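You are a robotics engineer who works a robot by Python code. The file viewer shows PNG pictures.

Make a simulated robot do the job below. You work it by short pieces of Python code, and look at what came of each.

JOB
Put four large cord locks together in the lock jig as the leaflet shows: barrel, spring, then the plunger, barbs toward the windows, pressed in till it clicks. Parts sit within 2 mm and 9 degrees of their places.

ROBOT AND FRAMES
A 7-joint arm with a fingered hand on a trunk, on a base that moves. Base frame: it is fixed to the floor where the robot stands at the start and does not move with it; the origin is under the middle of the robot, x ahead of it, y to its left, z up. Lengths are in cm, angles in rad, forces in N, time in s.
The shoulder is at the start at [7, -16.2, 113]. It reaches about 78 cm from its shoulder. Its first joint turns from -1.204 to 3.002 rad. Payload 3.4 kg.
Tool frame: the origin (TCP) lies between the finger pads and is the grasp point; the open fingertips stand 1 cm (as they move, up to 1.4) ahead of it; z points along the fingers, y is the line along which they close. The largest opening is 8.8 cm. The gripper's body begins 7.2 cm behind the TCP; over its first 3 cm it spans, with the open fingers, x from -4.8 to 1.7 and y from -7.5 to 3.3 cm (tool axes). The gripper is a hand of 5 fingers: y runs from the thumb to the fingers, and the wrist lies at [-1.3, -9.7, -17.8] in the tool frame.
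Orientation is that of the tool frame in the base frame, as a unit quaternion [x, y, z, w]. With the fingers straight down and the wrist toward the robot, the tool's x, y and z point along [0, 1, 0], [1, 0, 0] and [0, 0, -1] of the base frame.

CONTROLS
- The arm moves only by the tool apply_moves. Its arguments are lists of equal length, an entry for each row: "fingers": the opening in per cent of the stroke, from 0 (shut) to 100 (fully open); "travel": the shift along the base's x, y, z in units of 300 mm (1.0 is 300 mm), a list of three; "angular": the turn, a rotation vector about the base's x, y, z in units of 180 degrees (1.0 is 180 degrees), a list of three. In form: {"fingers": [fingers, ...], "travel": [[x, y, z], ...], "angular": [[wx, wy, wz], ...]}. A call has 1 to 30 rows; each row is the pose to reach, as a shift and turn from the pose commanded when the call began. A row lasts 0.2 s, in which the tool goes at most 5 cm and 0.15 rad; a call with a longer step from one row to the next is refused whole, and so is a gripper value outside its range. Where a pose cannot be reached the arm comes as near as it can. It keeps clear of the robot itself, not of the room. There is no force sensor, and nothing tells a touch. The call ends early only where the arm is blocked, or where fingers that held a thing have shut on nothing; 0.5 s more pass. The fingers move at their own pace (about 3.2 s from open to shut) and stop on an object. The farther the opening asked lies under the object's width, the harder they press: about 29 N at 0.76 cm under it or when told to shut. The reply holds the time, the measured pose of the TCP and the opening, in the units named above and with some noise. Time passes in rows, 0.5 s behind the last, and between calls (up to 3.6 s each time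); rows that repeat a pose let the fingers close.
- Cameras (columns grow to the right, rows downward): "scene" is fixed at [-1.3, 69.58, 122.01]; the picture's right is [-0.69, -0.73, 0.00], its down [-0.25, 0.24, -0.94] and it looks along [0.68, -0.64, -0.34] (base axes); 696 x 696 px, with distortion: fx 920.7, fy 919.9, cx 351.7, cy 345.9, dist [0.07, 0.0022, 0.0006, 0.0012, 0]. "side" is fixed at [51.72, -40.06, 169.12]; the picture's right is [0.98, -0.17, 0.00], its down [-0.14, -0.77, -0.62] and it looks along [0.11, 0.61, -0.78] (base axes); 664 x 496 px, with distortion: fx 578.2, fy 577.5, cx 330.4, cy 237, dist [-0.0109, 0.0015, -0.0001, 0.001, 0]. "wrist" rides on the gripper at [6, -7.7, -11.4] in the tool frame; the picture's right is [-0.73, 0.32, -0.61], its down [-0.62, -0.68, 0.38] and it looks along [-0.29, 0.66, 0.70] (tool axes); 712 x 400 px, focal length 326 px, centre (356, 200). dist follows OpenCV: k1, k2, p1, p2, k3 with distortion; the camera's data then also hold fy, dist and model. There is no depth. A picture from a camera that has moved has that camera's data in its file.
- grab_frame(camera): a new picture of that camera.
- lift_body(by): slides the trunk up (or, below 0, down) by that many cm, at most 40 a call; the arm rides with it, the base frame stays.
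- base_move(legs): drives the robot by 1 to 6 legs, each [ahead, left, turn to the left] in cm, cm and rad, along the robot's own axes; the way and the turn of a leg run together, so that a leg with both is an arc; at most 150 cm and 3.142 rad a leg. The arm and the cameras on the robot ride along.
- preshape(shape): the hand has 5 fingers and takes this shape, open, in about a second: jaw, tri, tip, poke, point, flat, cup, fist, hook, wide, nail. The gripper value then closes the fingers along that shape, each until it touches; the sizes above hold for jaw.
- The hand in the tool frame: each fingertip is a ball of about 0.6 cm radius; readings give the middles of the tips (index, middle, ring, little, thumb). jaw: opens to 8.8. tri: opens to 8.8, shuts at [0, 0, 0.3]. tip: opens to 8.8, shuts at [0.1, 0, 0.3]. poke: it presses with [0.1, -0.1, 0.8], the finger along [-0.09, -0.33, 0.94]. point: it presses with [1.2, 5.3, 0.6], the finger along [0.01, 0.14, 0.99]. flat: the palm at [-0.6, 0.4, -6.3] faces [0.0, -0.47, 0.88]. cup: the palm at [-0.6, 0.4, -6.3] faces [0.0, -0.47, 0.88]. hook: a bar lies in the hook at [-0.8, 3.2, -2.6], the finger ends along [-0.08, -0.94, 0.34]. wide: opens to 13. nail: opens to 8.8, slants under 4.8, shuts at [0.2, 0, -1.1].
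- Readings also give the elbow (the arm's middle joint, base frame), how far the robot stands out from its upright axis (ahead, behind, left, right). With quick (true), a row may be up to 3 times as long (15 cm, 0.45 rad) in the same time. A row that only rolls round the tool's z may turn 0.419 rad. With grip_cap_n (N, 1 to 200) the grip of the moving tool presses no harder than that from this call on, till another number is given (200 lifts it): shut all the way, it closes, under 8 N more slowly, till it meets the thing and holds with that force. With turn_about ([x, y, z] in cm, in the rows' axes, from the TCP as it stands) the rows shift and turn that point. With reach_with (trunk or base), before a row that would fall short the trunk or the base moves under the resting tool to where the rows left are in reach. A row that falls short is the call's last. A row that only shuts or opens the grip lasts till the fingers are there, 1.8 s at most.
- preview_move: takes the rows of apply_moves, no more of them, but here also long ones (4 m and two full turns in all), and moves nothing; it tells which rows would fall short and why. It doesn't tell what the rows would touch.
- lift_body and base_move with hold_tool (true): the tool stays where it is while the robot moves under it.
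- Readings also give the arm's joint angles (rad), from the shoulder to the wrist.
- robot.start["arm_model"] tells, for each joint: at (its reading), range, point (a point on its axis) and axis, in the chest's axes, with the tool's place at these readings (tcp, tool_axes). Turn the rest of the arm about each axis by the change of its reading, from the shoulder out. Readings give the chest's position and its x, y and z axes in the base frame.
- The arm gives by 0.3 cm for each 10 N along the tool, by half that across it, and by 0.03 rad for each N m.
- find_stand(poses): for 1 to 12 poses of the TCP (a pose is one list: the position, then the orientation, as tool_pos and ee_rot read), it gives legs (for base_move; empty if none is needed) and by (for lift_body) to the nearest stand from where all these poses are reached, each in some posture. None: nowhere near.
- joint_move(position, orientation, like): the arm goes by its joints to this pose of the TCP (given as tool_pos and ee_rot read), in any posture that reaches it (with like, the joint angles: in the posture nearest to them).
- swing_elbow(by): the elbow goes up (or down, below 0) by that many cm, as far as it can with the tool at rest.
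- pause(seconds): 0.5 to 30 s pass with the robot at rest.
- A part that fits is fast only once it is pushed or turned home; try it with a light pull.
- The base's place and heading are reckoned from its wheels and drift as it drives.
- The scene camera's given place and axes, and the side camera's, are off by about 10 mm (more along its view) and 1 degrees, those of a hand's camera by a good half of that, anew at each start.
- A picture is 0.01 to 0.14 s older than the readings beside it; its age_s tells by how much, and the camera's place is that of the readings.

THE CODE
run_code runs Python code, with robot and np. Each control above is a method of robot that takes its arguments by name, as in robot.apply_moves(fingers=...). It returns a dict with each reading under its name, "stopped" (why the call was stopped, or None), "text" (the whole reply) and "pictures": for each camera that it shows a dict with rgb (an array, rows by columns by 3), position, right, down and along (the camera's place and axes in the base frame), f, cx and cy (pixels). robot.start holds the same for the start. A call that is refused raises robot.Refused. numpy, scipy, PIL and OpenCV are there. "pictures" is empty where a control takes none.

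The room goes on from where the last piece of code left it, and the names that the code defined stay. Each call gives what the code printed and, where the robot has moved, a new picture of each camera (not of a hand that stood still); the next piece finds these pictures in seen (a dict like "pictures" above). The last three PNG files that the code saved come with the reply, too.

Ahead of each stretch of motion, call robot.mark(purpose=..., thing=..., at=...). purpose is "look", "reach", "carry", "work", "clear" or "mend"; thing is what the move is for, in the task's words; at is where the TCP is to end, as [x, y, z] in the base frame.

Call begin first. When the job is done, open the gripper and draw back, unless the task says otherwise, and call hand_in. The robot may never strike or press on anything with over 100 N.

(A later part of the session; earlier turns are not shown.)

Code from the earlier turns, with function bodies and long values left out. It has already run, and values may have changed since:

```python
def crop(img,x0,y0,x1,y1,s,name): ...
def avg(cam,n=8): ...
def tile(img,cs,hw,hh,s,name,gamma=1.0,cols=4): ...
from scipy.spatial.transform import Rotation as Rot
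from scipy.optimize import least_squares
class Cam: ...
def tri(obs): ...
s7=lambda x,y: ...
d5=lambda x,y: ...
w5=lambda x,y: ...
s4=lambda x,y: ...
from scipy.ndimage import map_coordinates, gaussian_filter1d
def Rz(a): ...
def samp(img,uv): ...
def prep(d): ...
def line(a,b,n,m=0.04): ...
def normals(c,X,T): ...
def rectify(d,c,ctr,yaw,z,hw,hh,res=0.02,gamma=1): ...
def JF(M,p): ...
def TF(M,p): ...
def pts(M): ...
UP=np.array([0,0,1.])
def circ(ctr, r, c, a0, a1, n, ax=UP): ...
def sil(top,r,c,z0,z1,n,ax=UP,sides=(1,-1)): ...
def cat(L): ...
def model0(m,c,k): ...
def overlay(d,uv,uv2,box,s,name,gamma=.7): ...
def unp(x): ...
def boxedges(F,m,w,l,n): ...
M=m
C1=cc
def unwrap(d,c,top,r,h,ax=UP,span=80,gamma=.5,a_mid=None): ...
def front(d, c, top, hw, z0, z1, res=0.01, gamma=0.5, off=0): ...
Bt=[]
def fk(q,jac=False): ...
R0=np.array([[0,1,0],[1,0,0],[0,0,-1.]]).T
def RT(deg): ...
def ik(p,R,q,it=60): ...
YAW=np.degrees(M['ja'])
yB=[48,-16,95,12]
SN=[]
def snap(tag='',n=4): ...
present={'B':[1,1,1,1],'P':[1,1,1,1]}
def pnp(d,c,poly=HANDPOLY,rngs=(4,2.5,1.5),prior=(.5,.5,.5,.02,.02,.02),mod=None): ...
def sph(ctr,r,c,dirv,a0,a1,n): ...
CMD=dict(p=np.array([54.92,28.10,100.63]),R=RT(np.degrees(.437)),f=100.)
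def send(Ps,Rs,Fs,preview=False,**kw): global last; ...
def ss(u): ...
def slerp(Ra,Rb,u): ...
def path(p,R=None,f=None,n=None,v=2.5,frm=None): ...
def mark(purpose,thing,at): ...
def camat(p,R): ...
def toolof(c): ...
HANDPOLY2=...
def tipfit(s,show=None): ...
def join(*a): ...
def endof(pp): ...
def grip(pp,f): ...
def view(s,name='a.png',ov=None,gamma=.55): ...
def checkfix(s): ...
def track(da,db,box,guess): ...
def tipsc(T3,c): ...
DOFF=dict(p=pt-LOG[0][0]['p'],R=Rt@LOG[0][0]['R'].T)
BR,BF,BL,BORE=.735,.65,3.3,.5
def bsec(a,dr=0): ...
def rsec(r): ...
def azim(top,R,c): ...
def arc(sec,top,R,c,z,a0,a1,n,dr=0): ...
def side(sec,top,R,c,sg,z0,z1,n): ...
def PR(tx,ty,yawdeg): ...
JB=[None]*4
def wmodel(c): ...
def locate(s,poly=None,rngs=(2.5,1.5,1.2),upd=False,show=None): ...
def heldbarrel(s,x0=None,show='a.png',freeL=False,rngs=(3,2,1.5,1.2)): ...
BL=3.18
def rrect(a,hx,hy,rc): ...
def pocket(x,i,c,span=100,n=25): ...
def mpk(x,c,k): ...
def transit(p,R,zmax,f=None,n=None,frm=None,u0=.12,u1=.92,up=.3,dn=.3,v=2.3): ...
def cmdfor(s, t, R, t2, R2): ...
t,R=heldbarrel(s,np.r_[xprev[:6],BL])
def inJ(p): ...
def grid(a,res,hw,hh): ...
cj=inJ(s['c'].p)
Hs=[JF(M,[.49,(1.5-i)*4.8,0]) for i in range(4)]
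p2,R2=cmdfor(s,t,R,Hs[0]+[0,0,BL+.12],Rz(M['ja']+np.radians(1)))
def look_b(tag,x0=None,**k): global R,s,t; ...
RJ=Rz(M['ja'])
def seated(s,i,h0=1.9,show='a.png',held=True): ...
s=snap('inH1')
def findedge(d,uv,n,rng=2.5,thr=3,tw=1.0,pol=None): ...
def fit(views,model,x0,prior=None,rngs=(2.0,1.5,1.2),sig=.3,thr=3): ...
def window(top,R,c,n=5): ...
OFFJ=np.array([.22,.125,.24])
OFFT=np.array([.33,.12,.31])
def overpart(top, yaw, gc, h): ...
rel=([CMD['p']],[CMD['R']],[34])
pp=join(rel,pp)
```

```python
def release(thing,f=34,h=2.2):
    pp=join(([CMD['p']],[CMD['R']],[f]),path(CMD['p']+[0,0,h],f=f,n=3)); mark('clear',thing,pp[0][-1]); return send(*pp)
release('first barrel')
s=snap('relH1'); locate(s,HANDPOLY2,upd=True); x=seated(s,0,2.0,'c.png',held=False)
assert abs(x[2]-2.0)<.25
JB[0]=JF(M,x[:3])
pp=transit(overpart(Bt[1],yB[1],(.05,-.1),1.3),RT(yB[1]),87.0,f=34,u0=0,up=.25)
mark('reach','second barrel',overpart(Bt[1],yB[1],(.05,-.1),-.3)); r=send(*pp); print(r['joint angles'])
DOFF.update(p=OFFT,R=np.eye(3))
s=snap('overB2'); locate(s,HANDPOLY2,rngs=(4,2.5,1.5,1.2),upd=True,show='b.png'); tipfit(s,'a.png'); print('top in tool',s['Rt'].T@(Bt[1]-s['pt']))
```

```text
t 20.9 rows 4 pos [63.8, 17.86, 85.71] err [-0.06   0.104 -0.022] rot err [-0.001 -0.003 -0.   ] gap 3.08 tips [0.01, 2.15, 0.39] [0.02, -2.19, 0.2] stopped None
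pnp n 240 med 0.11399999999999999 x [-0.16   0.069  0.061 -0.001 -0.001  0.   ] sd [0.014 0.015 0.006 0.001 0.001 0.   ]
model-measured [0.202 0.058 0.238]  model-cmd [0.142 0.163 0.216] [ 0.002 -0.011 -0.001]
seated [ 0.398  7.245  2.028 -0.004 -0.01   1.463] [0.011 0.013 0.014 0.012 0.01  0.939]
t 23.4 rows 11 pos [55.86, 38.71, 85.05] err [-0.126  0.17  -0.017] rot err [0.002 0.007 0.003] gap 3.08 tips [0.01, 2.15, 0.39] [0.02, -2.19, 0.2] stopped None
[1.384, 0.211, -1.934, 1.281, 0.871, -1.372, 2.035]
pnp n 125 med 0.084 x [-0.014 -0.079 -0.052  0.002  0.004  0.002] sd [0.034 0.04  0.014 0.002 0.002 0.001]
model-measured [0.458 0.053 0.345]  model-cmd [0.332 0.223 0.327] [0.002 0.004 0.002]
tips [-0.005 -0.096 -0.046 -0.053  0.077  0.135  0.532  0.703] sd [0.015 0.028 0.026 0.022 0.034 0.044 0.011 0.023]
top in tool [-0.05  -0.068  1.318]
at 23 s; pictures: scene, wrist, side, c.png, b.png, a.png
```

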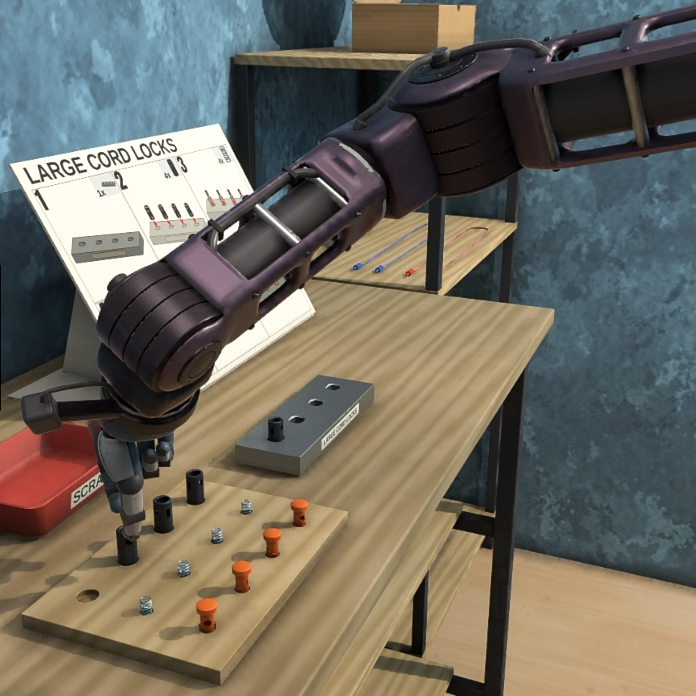

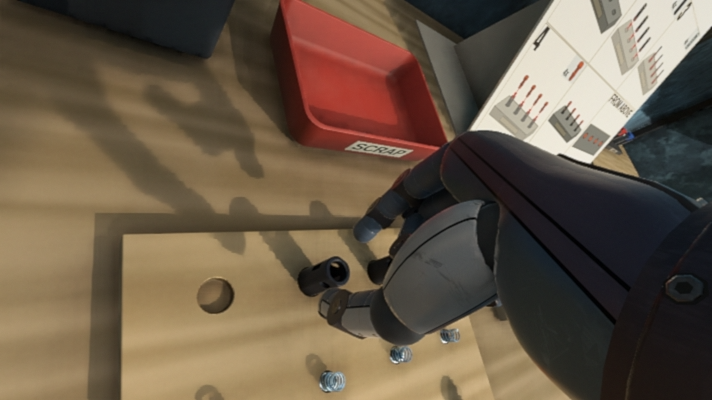

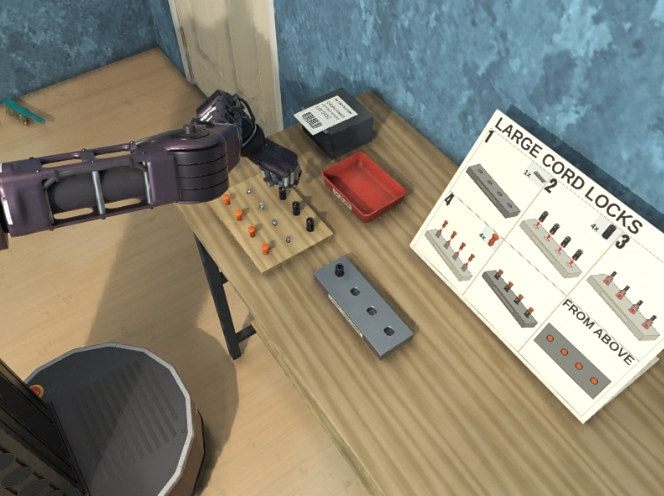

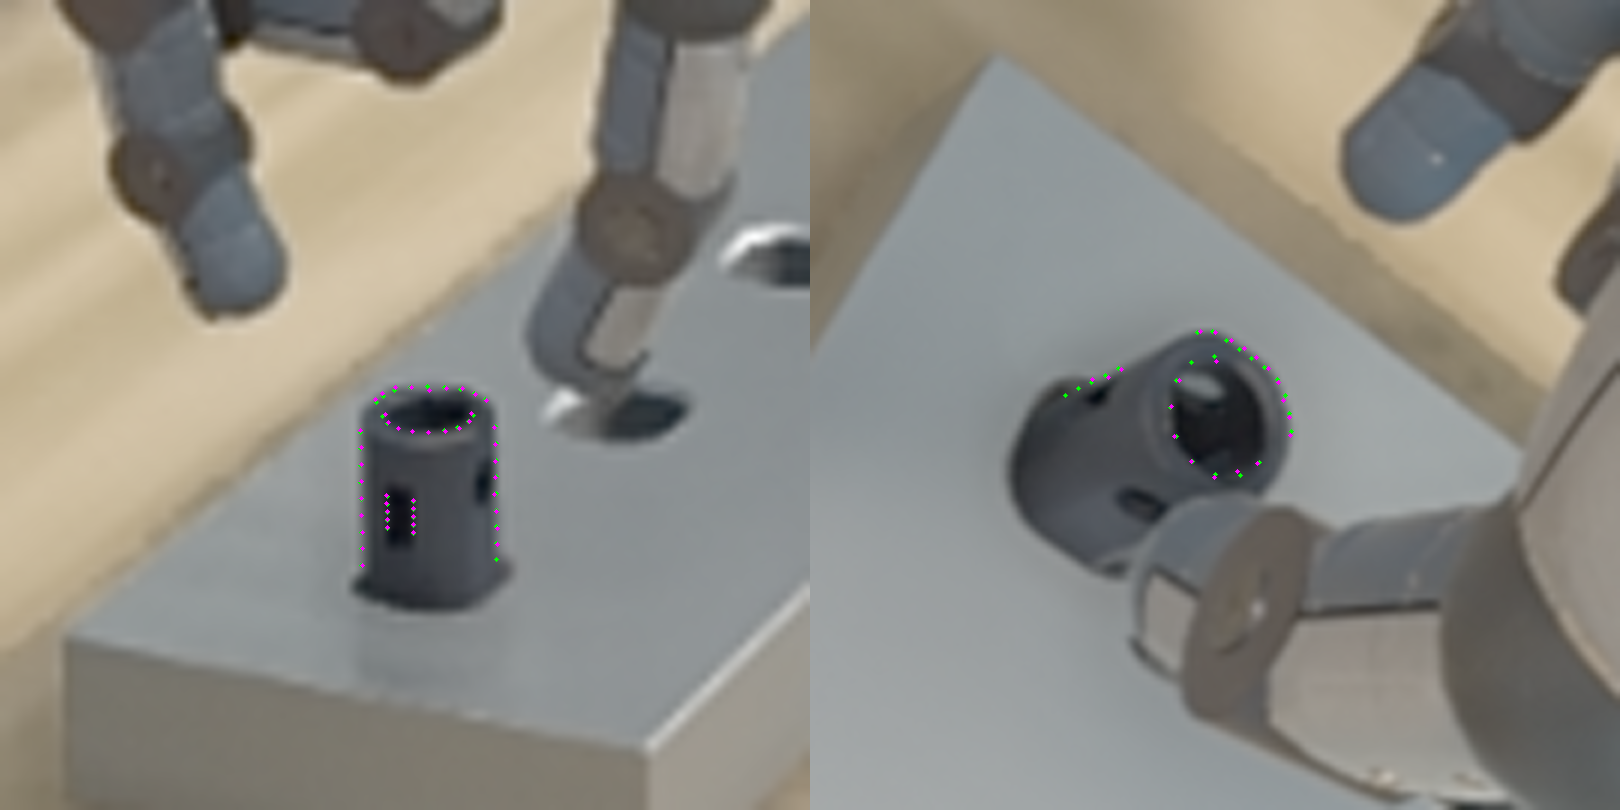

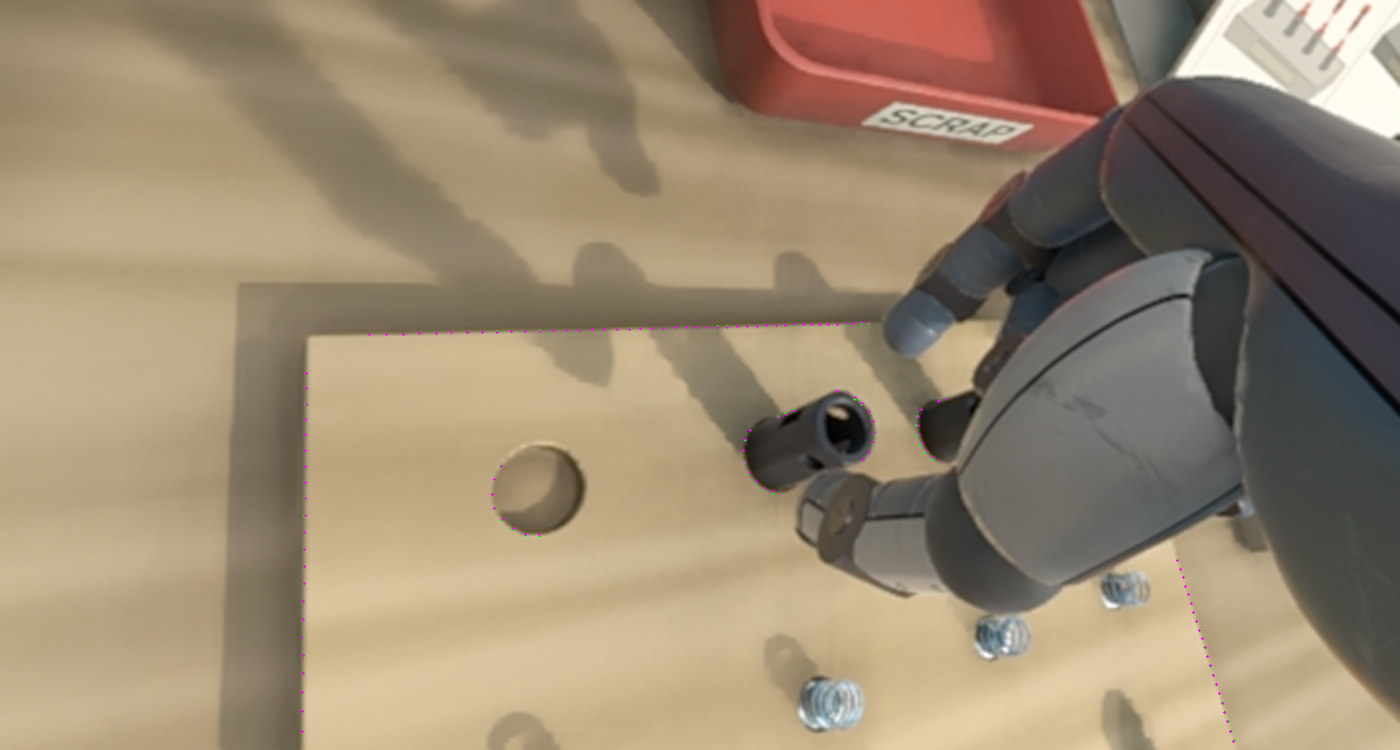

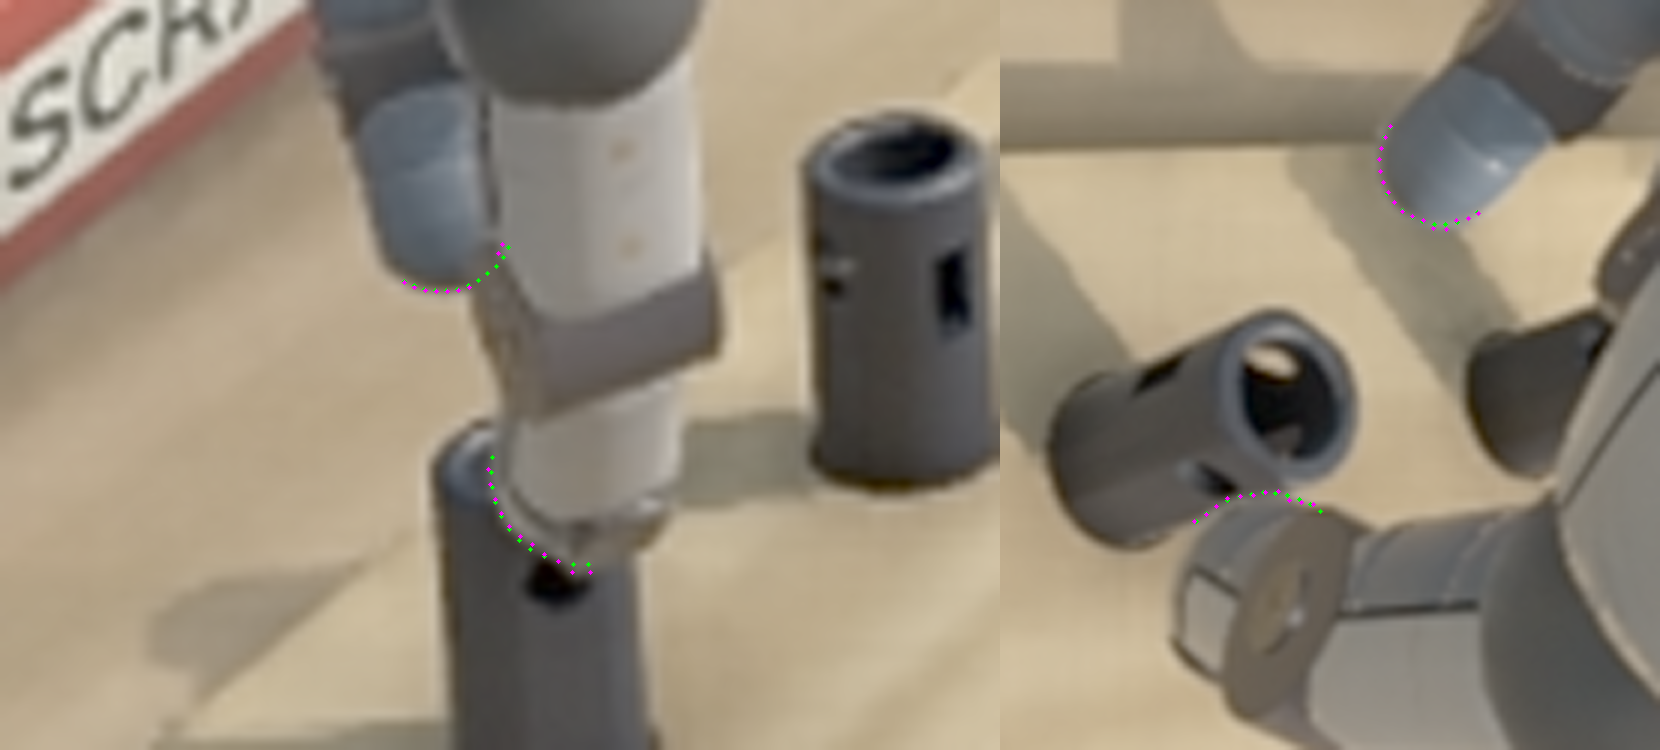

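```python
checkfix(s)
def take(top,gc,cap,f=None,n=4):
    d=top-(s['pt']+s['Rt']@np.array(gc)); pp=path(CMD['p']+d,f=f,n=n); pp=join(pp,grip(pp,0)); return send(*pp,grip_cap_n=cap)
take(Bt[1],(.05,-.1,-.32),6); present['B'][1]=0
s=snap('gripB2'); locate(s,upd=True); view(s); print('top in tool',s['Rt'].T@(Bt[1]-s['pt']))
```

```text
tray shift [-0.004 -0.005  0.   ] jig shift [0.02  0.012 0.002]
t 25.9 rows 5 pos [55.87, 38.44, 83.51] err [-0.113  0.002  0.08 ] rot err [0.002 0.007 0.003] gap 0.7 tips [0.11, 0.78, 0.38] [0.01, -1.36, 0.23] stopped None
pnp n 91 med 0.069 x [ 0.024 -0.002  0.068  0.001  0.001  0.001] sd [0.047 0.034 0.026 0.002 0.002 0.001]
model-measured [0.473 0.178 0.204]  model-cmd [0.36  0.18  0.284] [0.002 0.006 0.003]
top in tool [ 0.083 -0.14  -0.363]
at 26 s; pictures: scene, wrist, side, a.png
```

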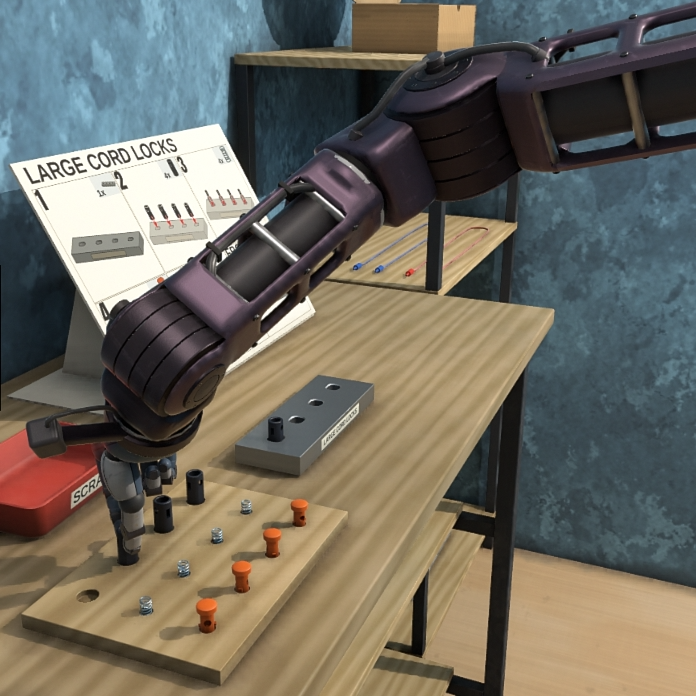

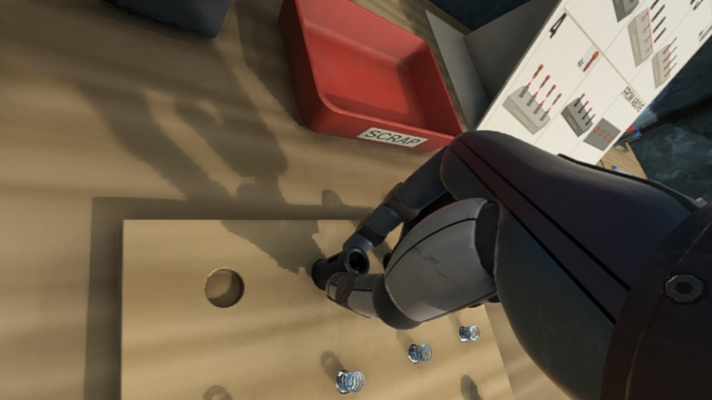

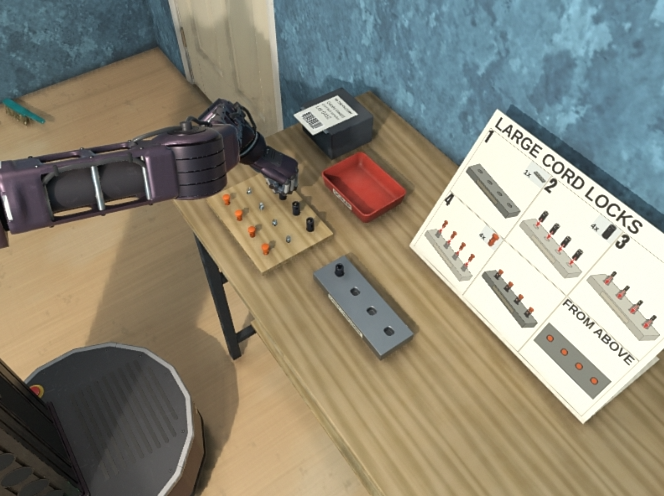

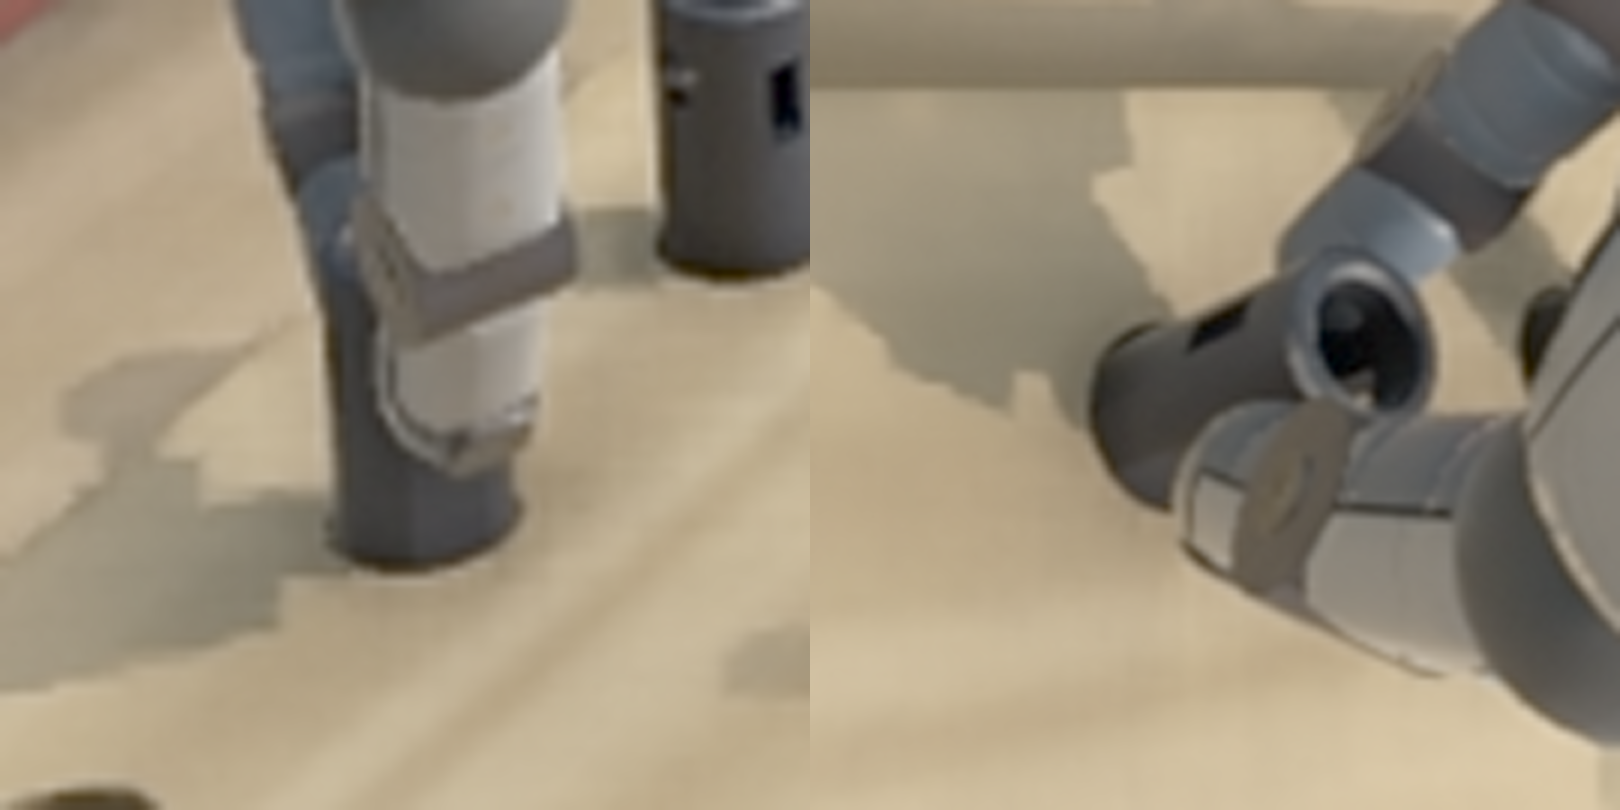

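```python
def carry(thing,p2,R2,zmax,at=None):
    p=CMD['p']; pp=([p+[0,0,.2],p+[0,0,.7],p+[0,0,1.6]],[CMD['R']]*3,[0]*3)
    tr=transit(p2,R2,zmax,frm=endof(pp),u0=.1,up=.22,dn=.25)
    # keep rising without a halt
    n=len(tr[0]); z0=pp[0][-1][2]
    for k in range(3): tr[0][k][2]=max(tr[0][k][2],z0+(zmax-z0)*[.42,.78,.96][k])
    pp=join(pp,tr); pv=send(*pp,preview=True)['text']; assert pv.startswith('every row'),pv
    mark('carry',thing,p2 if at is None else at); return send(*pp)
def overjig(top,yaw,gc): return top-OFFJ-RT(yaw)@np.array(gc)
OFFJ=np.array([.2,.14,.23]); Hs=[JF(M,[.47,(1.5-i)*4.8,0]) for i in range(4)]
p2=overjig(Hs[1]+[0,0,BL+.45],YAW,(.08,-.12,-.38))
carry('second barrel',p2,RT(YAW),88.3,p2-[0,0,1.65])
DOFF.update(p=OFFJ,R=Rot.from_rotvec([.002,-.008,0]).as_matrix())
look_b('overH2',[-.12,.08,.38,0,0,0,BL])
```

```text
t 29.9 rows 18 pos [65.71, 13.37, 85.56] err [-0.116  0.045  0.172] rot err [0.006 0.006 0.002] gap 0.66 tips [0.11, 0.78, 0.38] [0.1, -1.2, 0.27] stopped None
pnp n 208 med 0.09 x [ 0.096 -0.015 -0.082  0.002  0.004 -0.002] sd [0.018 0.016 0.005 0.001 0.001 0.   ]
model-measured [0.262 0.074 0.128]  model-cmd [0.147 0.119 0.3  ] [ 0.004 -0.003 -0.001]
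barrel in hand [-0.202  0.142  0.476 -0.007  0.037 -5.056  3.18 ] sd [0.015 0.013 0.016 0.005 0.006 1.161 0.003]
top [0.329 2.464 3.795] bottom [0.228 2.451 0.616] rot [-0.327  1.814 -5.088]
at 30 s; pictures: scene, wrist, side, a.png
```

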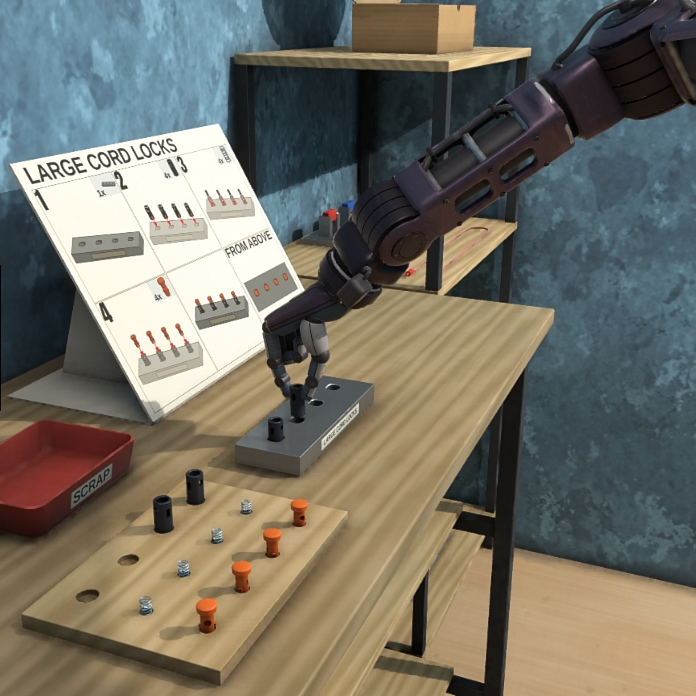

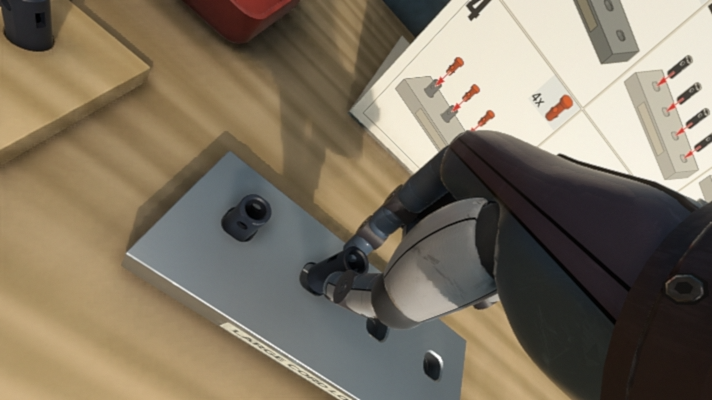

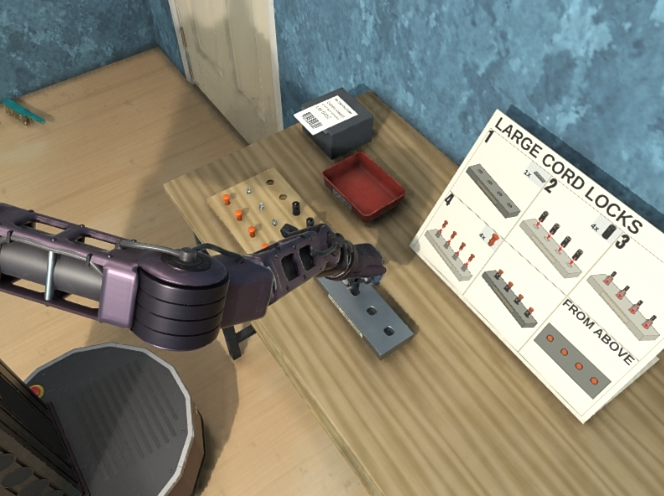

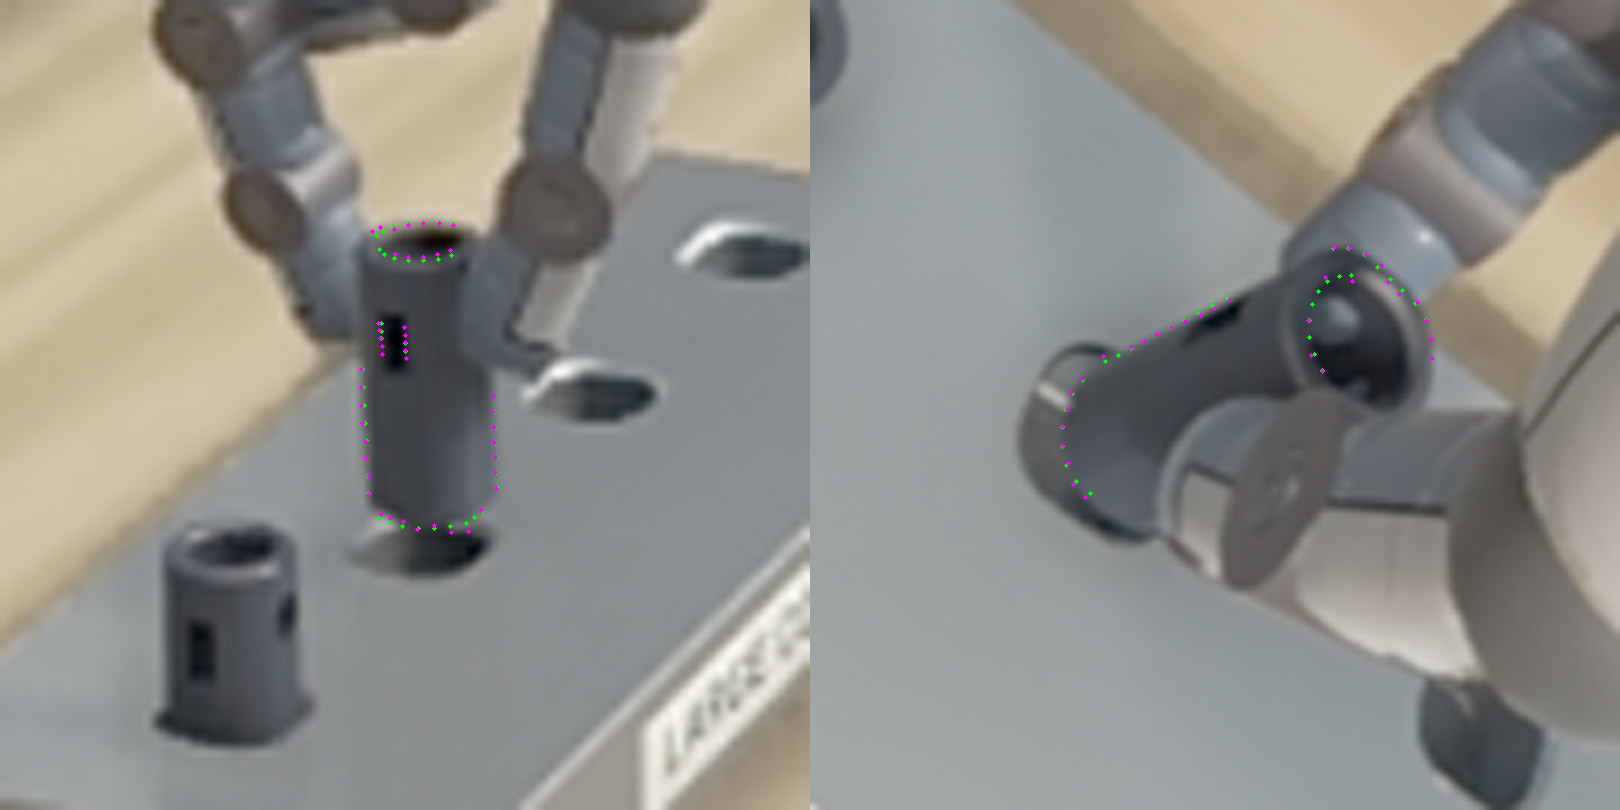

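```python
def insert_barrel(i):
    global s,x
    p2,R2=cmdfor(s,t,R,Hs[i]+[0,0,BL+.12],RJ); send(*path(p2,R2,n=3))
    look_b('mouth%d'%i); b=t-BL*R[:,2]; e=Hs[i]-(.75*b+.25*t); e[2]=0; ro=np.degrees(Rot.from_matrix(RJ.T@R).as_rotvec())
    assert np.linalg.norm(e)<.16 and abs(ro[2])<6 and np.abs(ro[:2]).max()<3,'check'
    dz=b[2]-M['jz']+1.24
    pp=path(CMD['p']+e+[0,0,-.1],n=1); pp=join(pp,path(pp[0][-1]+[0,0,.1-dz],n=5,frm=endof(pp))); send(*pp)
    s=snap('in%d'%i); locate(s,upd=True); x=seated(s,i,2.0,'b.png')
insert_barrel(1)
```

```text
t 30.9 rows 3 pos [65.84, 13.46, 84.93] err [-0.156  0.104  0.03 ] rot err [ 0.002  0.006 -0.002] gap 0.67 tips [0.11, 0.78, 0.38] [-0.02, -1.35, 0.28] stopped None
pnp n 203 med 0.09 x [ 0.038 -0.104 -0.007  0.006  0.001  0.001] sd [0.016 0.014 0.004 0.001 0.001 0.   ]
model-measured [0.301 0.013 0.305]  model-cmd [0.146 0.117 0.335] [-0.     0.001 -0.003]
barrel in hand [-0.022  0.132  0.233 -0.027  0.135  7.252  3.181] sd [0.02  0.018 0.018 0.01  0.009 1.263 0.003]
top [0.658 2.407 3.1  ] bottom [ 0.336  2.308 -0.063] rot [-1.164  5.987 12.157]
Traceback (most recent call last):
  File "code33", line 10, in <module>
    insert_barrel(1)
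    ~~~~~~~~~~~~~^^^
  File "code33", line 6, in insert_barrel
    assert np.linalg.norm(e)<.16 and abs(ro[2])<6 and np.abs(ro[:2]).max()<3,'check'
           ^^^^^^^^^^^^^^^^^^^^^^^^^^^^^^^^^^^^^^^^^^^^^^^^^^^^^^^^^^^^^^^^^
AssertionError: check
at 31 s; pictures: scene, wrist, side, a.png
```

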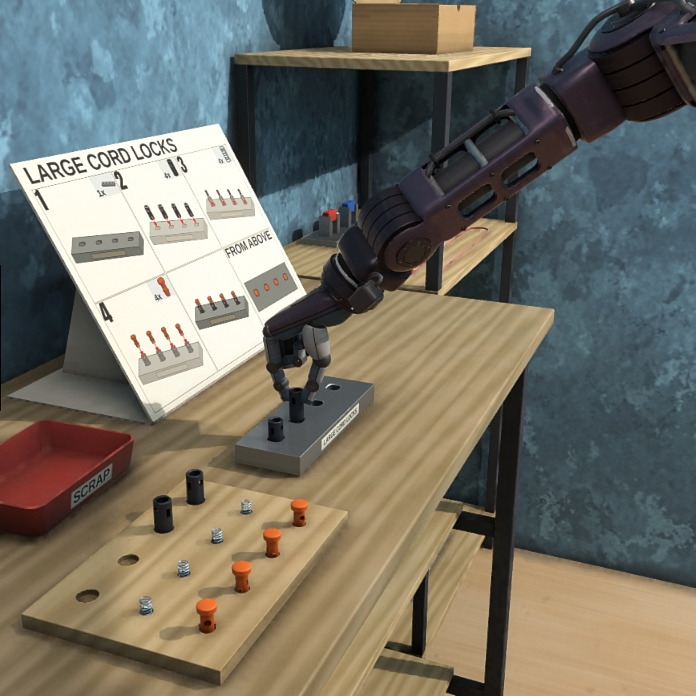

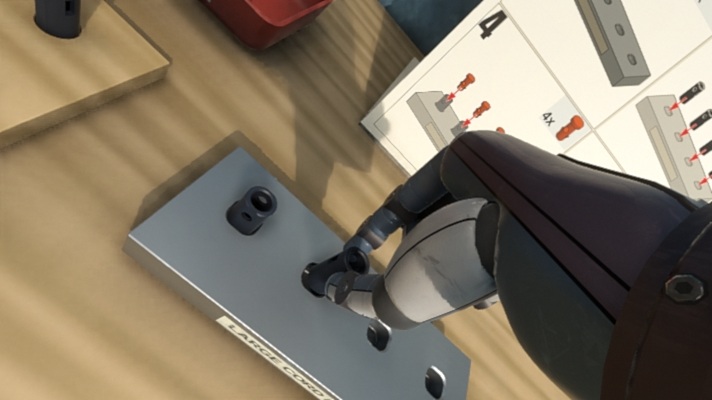

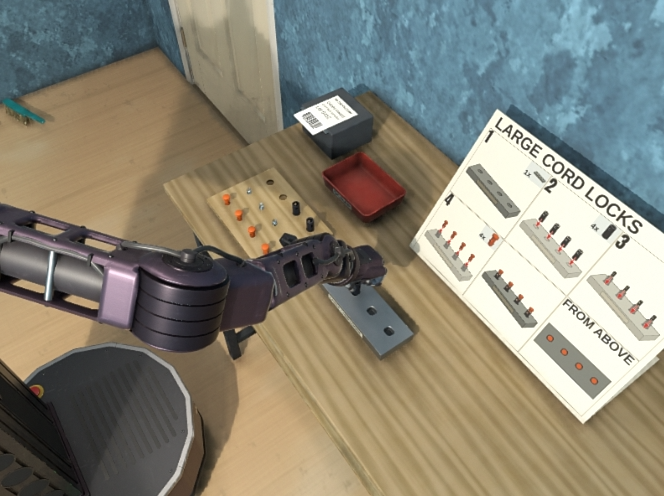

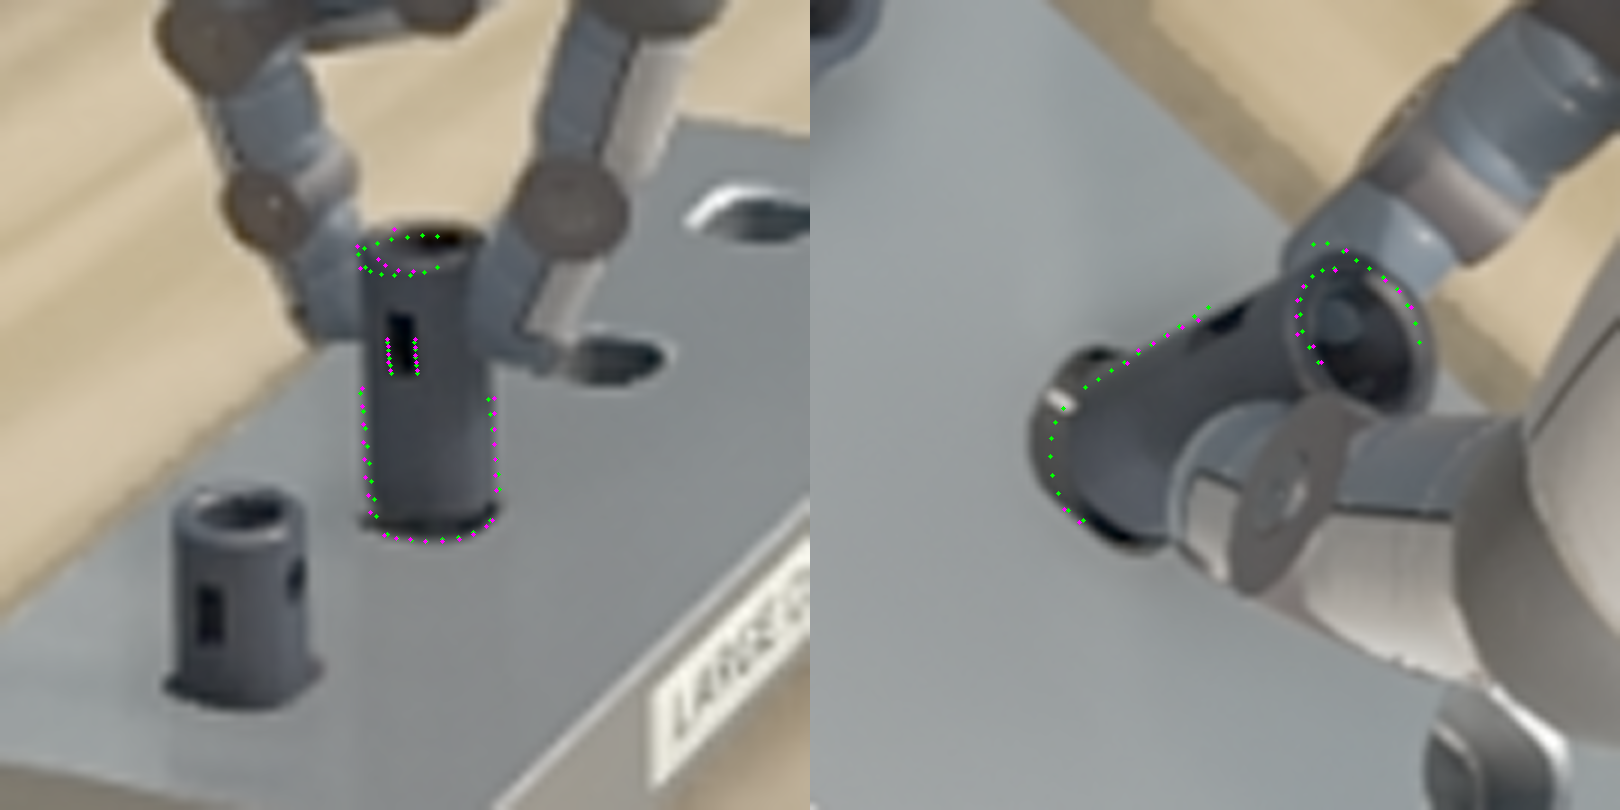

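```python
def neg(a,k=2): return a[0],a[1]*k
def heldbarrel(s,x0,show='a.png',rngs=(1.6,1.2,1.0),pri=(.15,.15,.1,.05,.05,8,.003)):
    pt,Rt=s['pt'],s['Rt']; H=Rt@R0.T
    def pose(x): return pt+H@x[:3],H@PR(*x[3:6])
    def mb(x,c,k):
        t,R=pose(x); L=x[6]
        if k=='S': return cat([side(bsec,t,R,c,-1,1.5,L-.3,8),side(bsec,t,R,c,1,1.9,L-.3,7),arc(bsec,t,R,c,L,-60,60,7,.02),neg(arc(bsec,t,R,c,.02,150,235,7,.015),-2),window(t,R,c),neg(arc(rsec(BORE),t,R,c,0,-80,40,7),-2)])
        return cat([neg(side(bsec,t,R,c,-1,1.2,L-.5,10),-2),arc(bsec,t,R,c,L,-70,20,8,.02),neg(arc(bsec,t,R,c,.02,130,260,12,.015),-2),neg(arc(rsec(BORE),t,R,c,0,-200,10,14),-2)])
    x,sd,E=fit([(s['S'],C1['S'],'S'),(s['W'],s['c'],'W')],mb,np.array(x0,float),pri,rngs=rngs,thr=2)
    print('barrel in hand',x,'sd',sd); view(s,show,[(c.proj(mb(x,c,k)[0]),e[0][e[2]]) for (c,k),e in zip(((C1['S'],'S'),(s['c'],'W')),E)])
    s['x']=x; t,R=pose(x); print('top',inJ(t),'bottom',inJ(t-BL*R[:,2]),'rot',np.degrees(Rot.from_matrix(RJ.T@R).as_rotvec())); return t,R
def look_b(tag,x0=None):
    global s,t,R
    first=x0 is not None; x0=np.r_[s['x'][:6],BL] if x0 is None else x0
    s=snap(tag); locate(s,upd=True,rngs=(4,2.5,1.5,1.2)); t,R=heldbarrel(s,x0,rngs=(2.2,1.6,1.2,1.0) if first else (1.6,1.2,1.0))
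t,R=heldbarrel(s,SN[-2]['x'])
```

```text
barrel in hand [-0.199  0.088  0.471 -0.004  0.047 -2.313  3.18 ] sd [0.013 0.011 0.014 0.004 0.005 1.088 0.003]
top [0.479 2.347 3.332] bottom [0.429 2.345 0.152] rot [-0.02   0.888  2.613]
at 31 s; pictures: a.png
```

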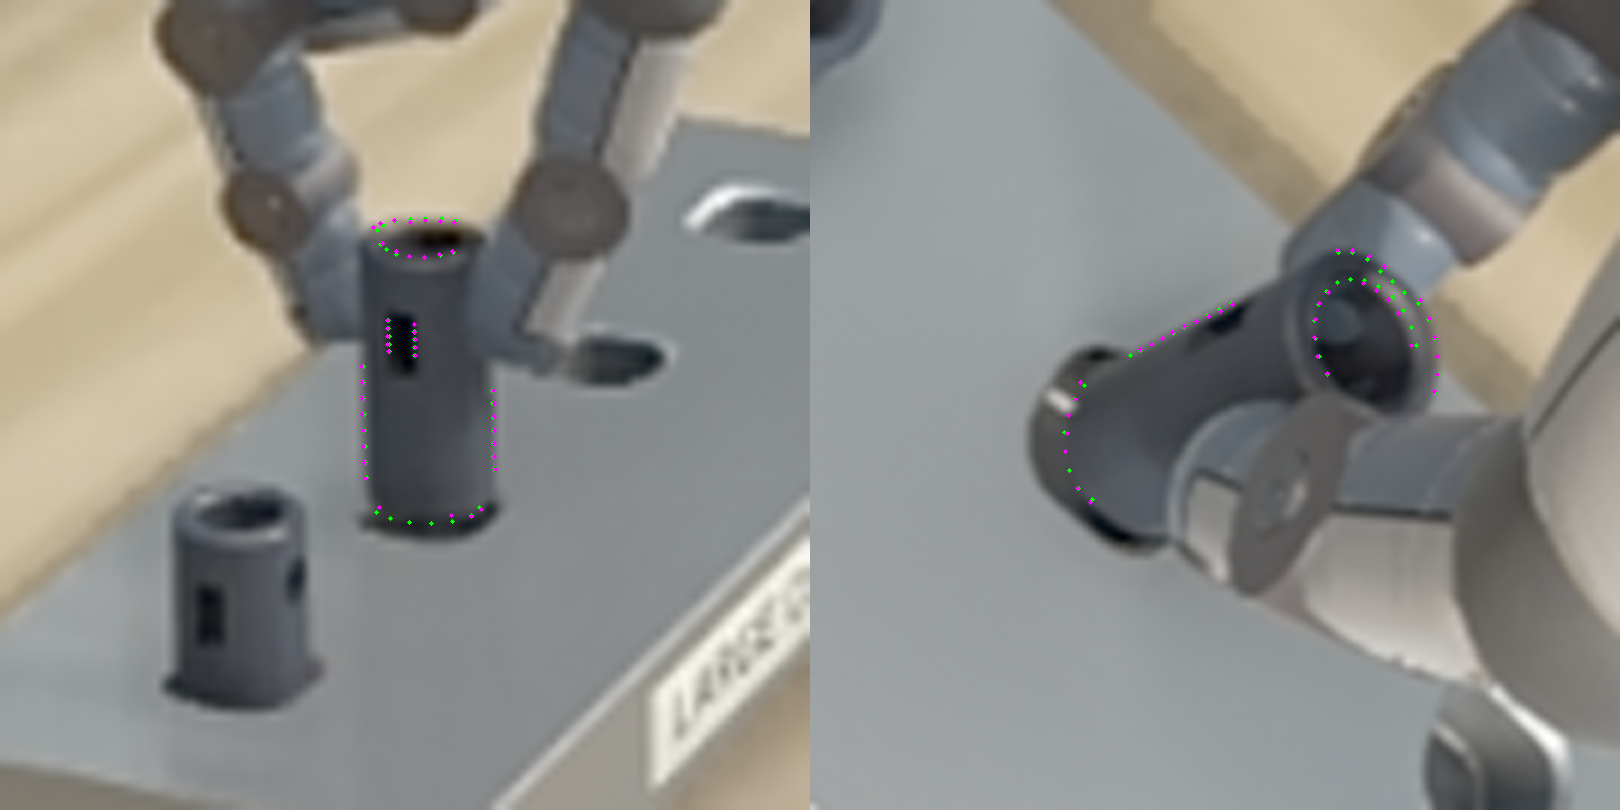

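```python
def seated(s,i,h0=2.02,show='a.png',held=True):
    def pose(x): return JF(M,x[:3]),RJ@PR(*x[3:6])
    def mb(x,c,k):
        t,R=pose(x)
        if k=='S':
            if held: return cat([neg(side(bsec,t,R,c,-1,1.4,h0-.1,4),-2),neg(arc(bsec,t,R,c,.02,150,235,7,.015),-2),window(t,R,c),neg(arc(rsec(BORE),t,R,c,0,-80,40,7),-2)])
            return cat([neg(side(bsec,t,R,c,-1,.2,h0-.2,9),-2),neg(side(bsec,t,R,c,1,.2,h0-.2,9),-2),neg(arc(bsec,t,R,c,.02,120,240,9,.015),-2),window(t,R,c),neg(arc(rsec(BORE),t,R,c,0,-80,80,9),-2)])
        return cat([neg(side(bsec,t,R,c,-1,1. if held else .2,h0-.4,5),-2),neg(arc(bsec,t,R,c,.02,150,260,10,.015),-2),neg(arc(rsec(BORE),t,R,c,0,-200,10 if held else 150,16),-2)])
    V=[(s['S'],C1['S'],'S'),(s['W'],s['c'],'W')]
    x,sd,E=fit(V,mb,np.r_[inJ(Hs[i])+[0,0,h0],0,0,0],[.1,.1,.4,.03,.03,8],rngs=(2,1.5,1.),thr=2); print('seated',x,sd)
    if show: view(s,show,[(c.proj(mb(x,c,k)[0]),e[0][e[2]]) for (d,c,k),e in zip(V,E)])
    return x
def push_barrel(i):
    global s,x
    b=t-BL*R[:,2]; e=Hs[i]-(.75*b+.25*t); e[2]=0; ro=np.degrees(Rot.from_matrix(RJ.T@R).as_rotvec())
    assert np.linalg.norm(e)<.16 and abs(ro[2])<6 and np.abs(ro[:2]).max()<3,'check'
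    dz=b[2]-M['jz']+1.24
    pp=path(CMD['p']+e+[0,0,-.1],n=1); pp=join(pp,path(pp[0][-1]+[0,0,.1-dz],n=5,frm=endof(pp))); send(*pp)
    s=snap('in%d'%i); locate(s,upd=True); x=seated(s,i,2.02,'b.png')
def insert_barrel(i):
    p2,R2=cmdfor(s,t,R,Hs[i]+[0,0,BL+.12],RJ); send(*path(p2,R2,n=3)); look_b('mouth%d'%i); push_barrel(i)
push_barrel(1)
pp=transit(overpart(Bt[2],yB[2],(.08,-.15),1.3),RT(yB[2]),87.0,f=34,u0=0,up=.25); print(send(*pp,preview=True)['text'])
```

```text
t 32.4 rows 6 pos [65.84, 13.39, 83.65] err [-0.159 -0.027  0.142] rot err [ 0.002  0.006 -0.002] gap 0.68 tips [0.13, 0.8, 0.43] [-0.02, -1.36, 0.29] stopped None
pnp n 191 med 0.09 x [ 0.024 -0.023 -0.048  0.001  0.001 -0.001] sd [0.014 0.012 0.004 0.001 0.001 0.   ]
model-measured [0.27  0.142 0.232]  model-cmd [0.111 0.115 0.375] [-0.     0.002 -0.004]
seated [ 0.331  2.482  2.093 -0.046 -0.055 -2.079] [0.02  0.015 0.023 0.011 0.013 1.419]
every row is in reach
fingertips at the last pose, as now bent (base frame): [[57.8, 34.9, 84.7], [58.7, 34.1, 90.0], [60.1, 34.0, 90.6], [61.1, 34.0, 91.0], [58.1, 32.8, 84.8]]
at 32 s; pictures: scene, wrist, side, b.png
```

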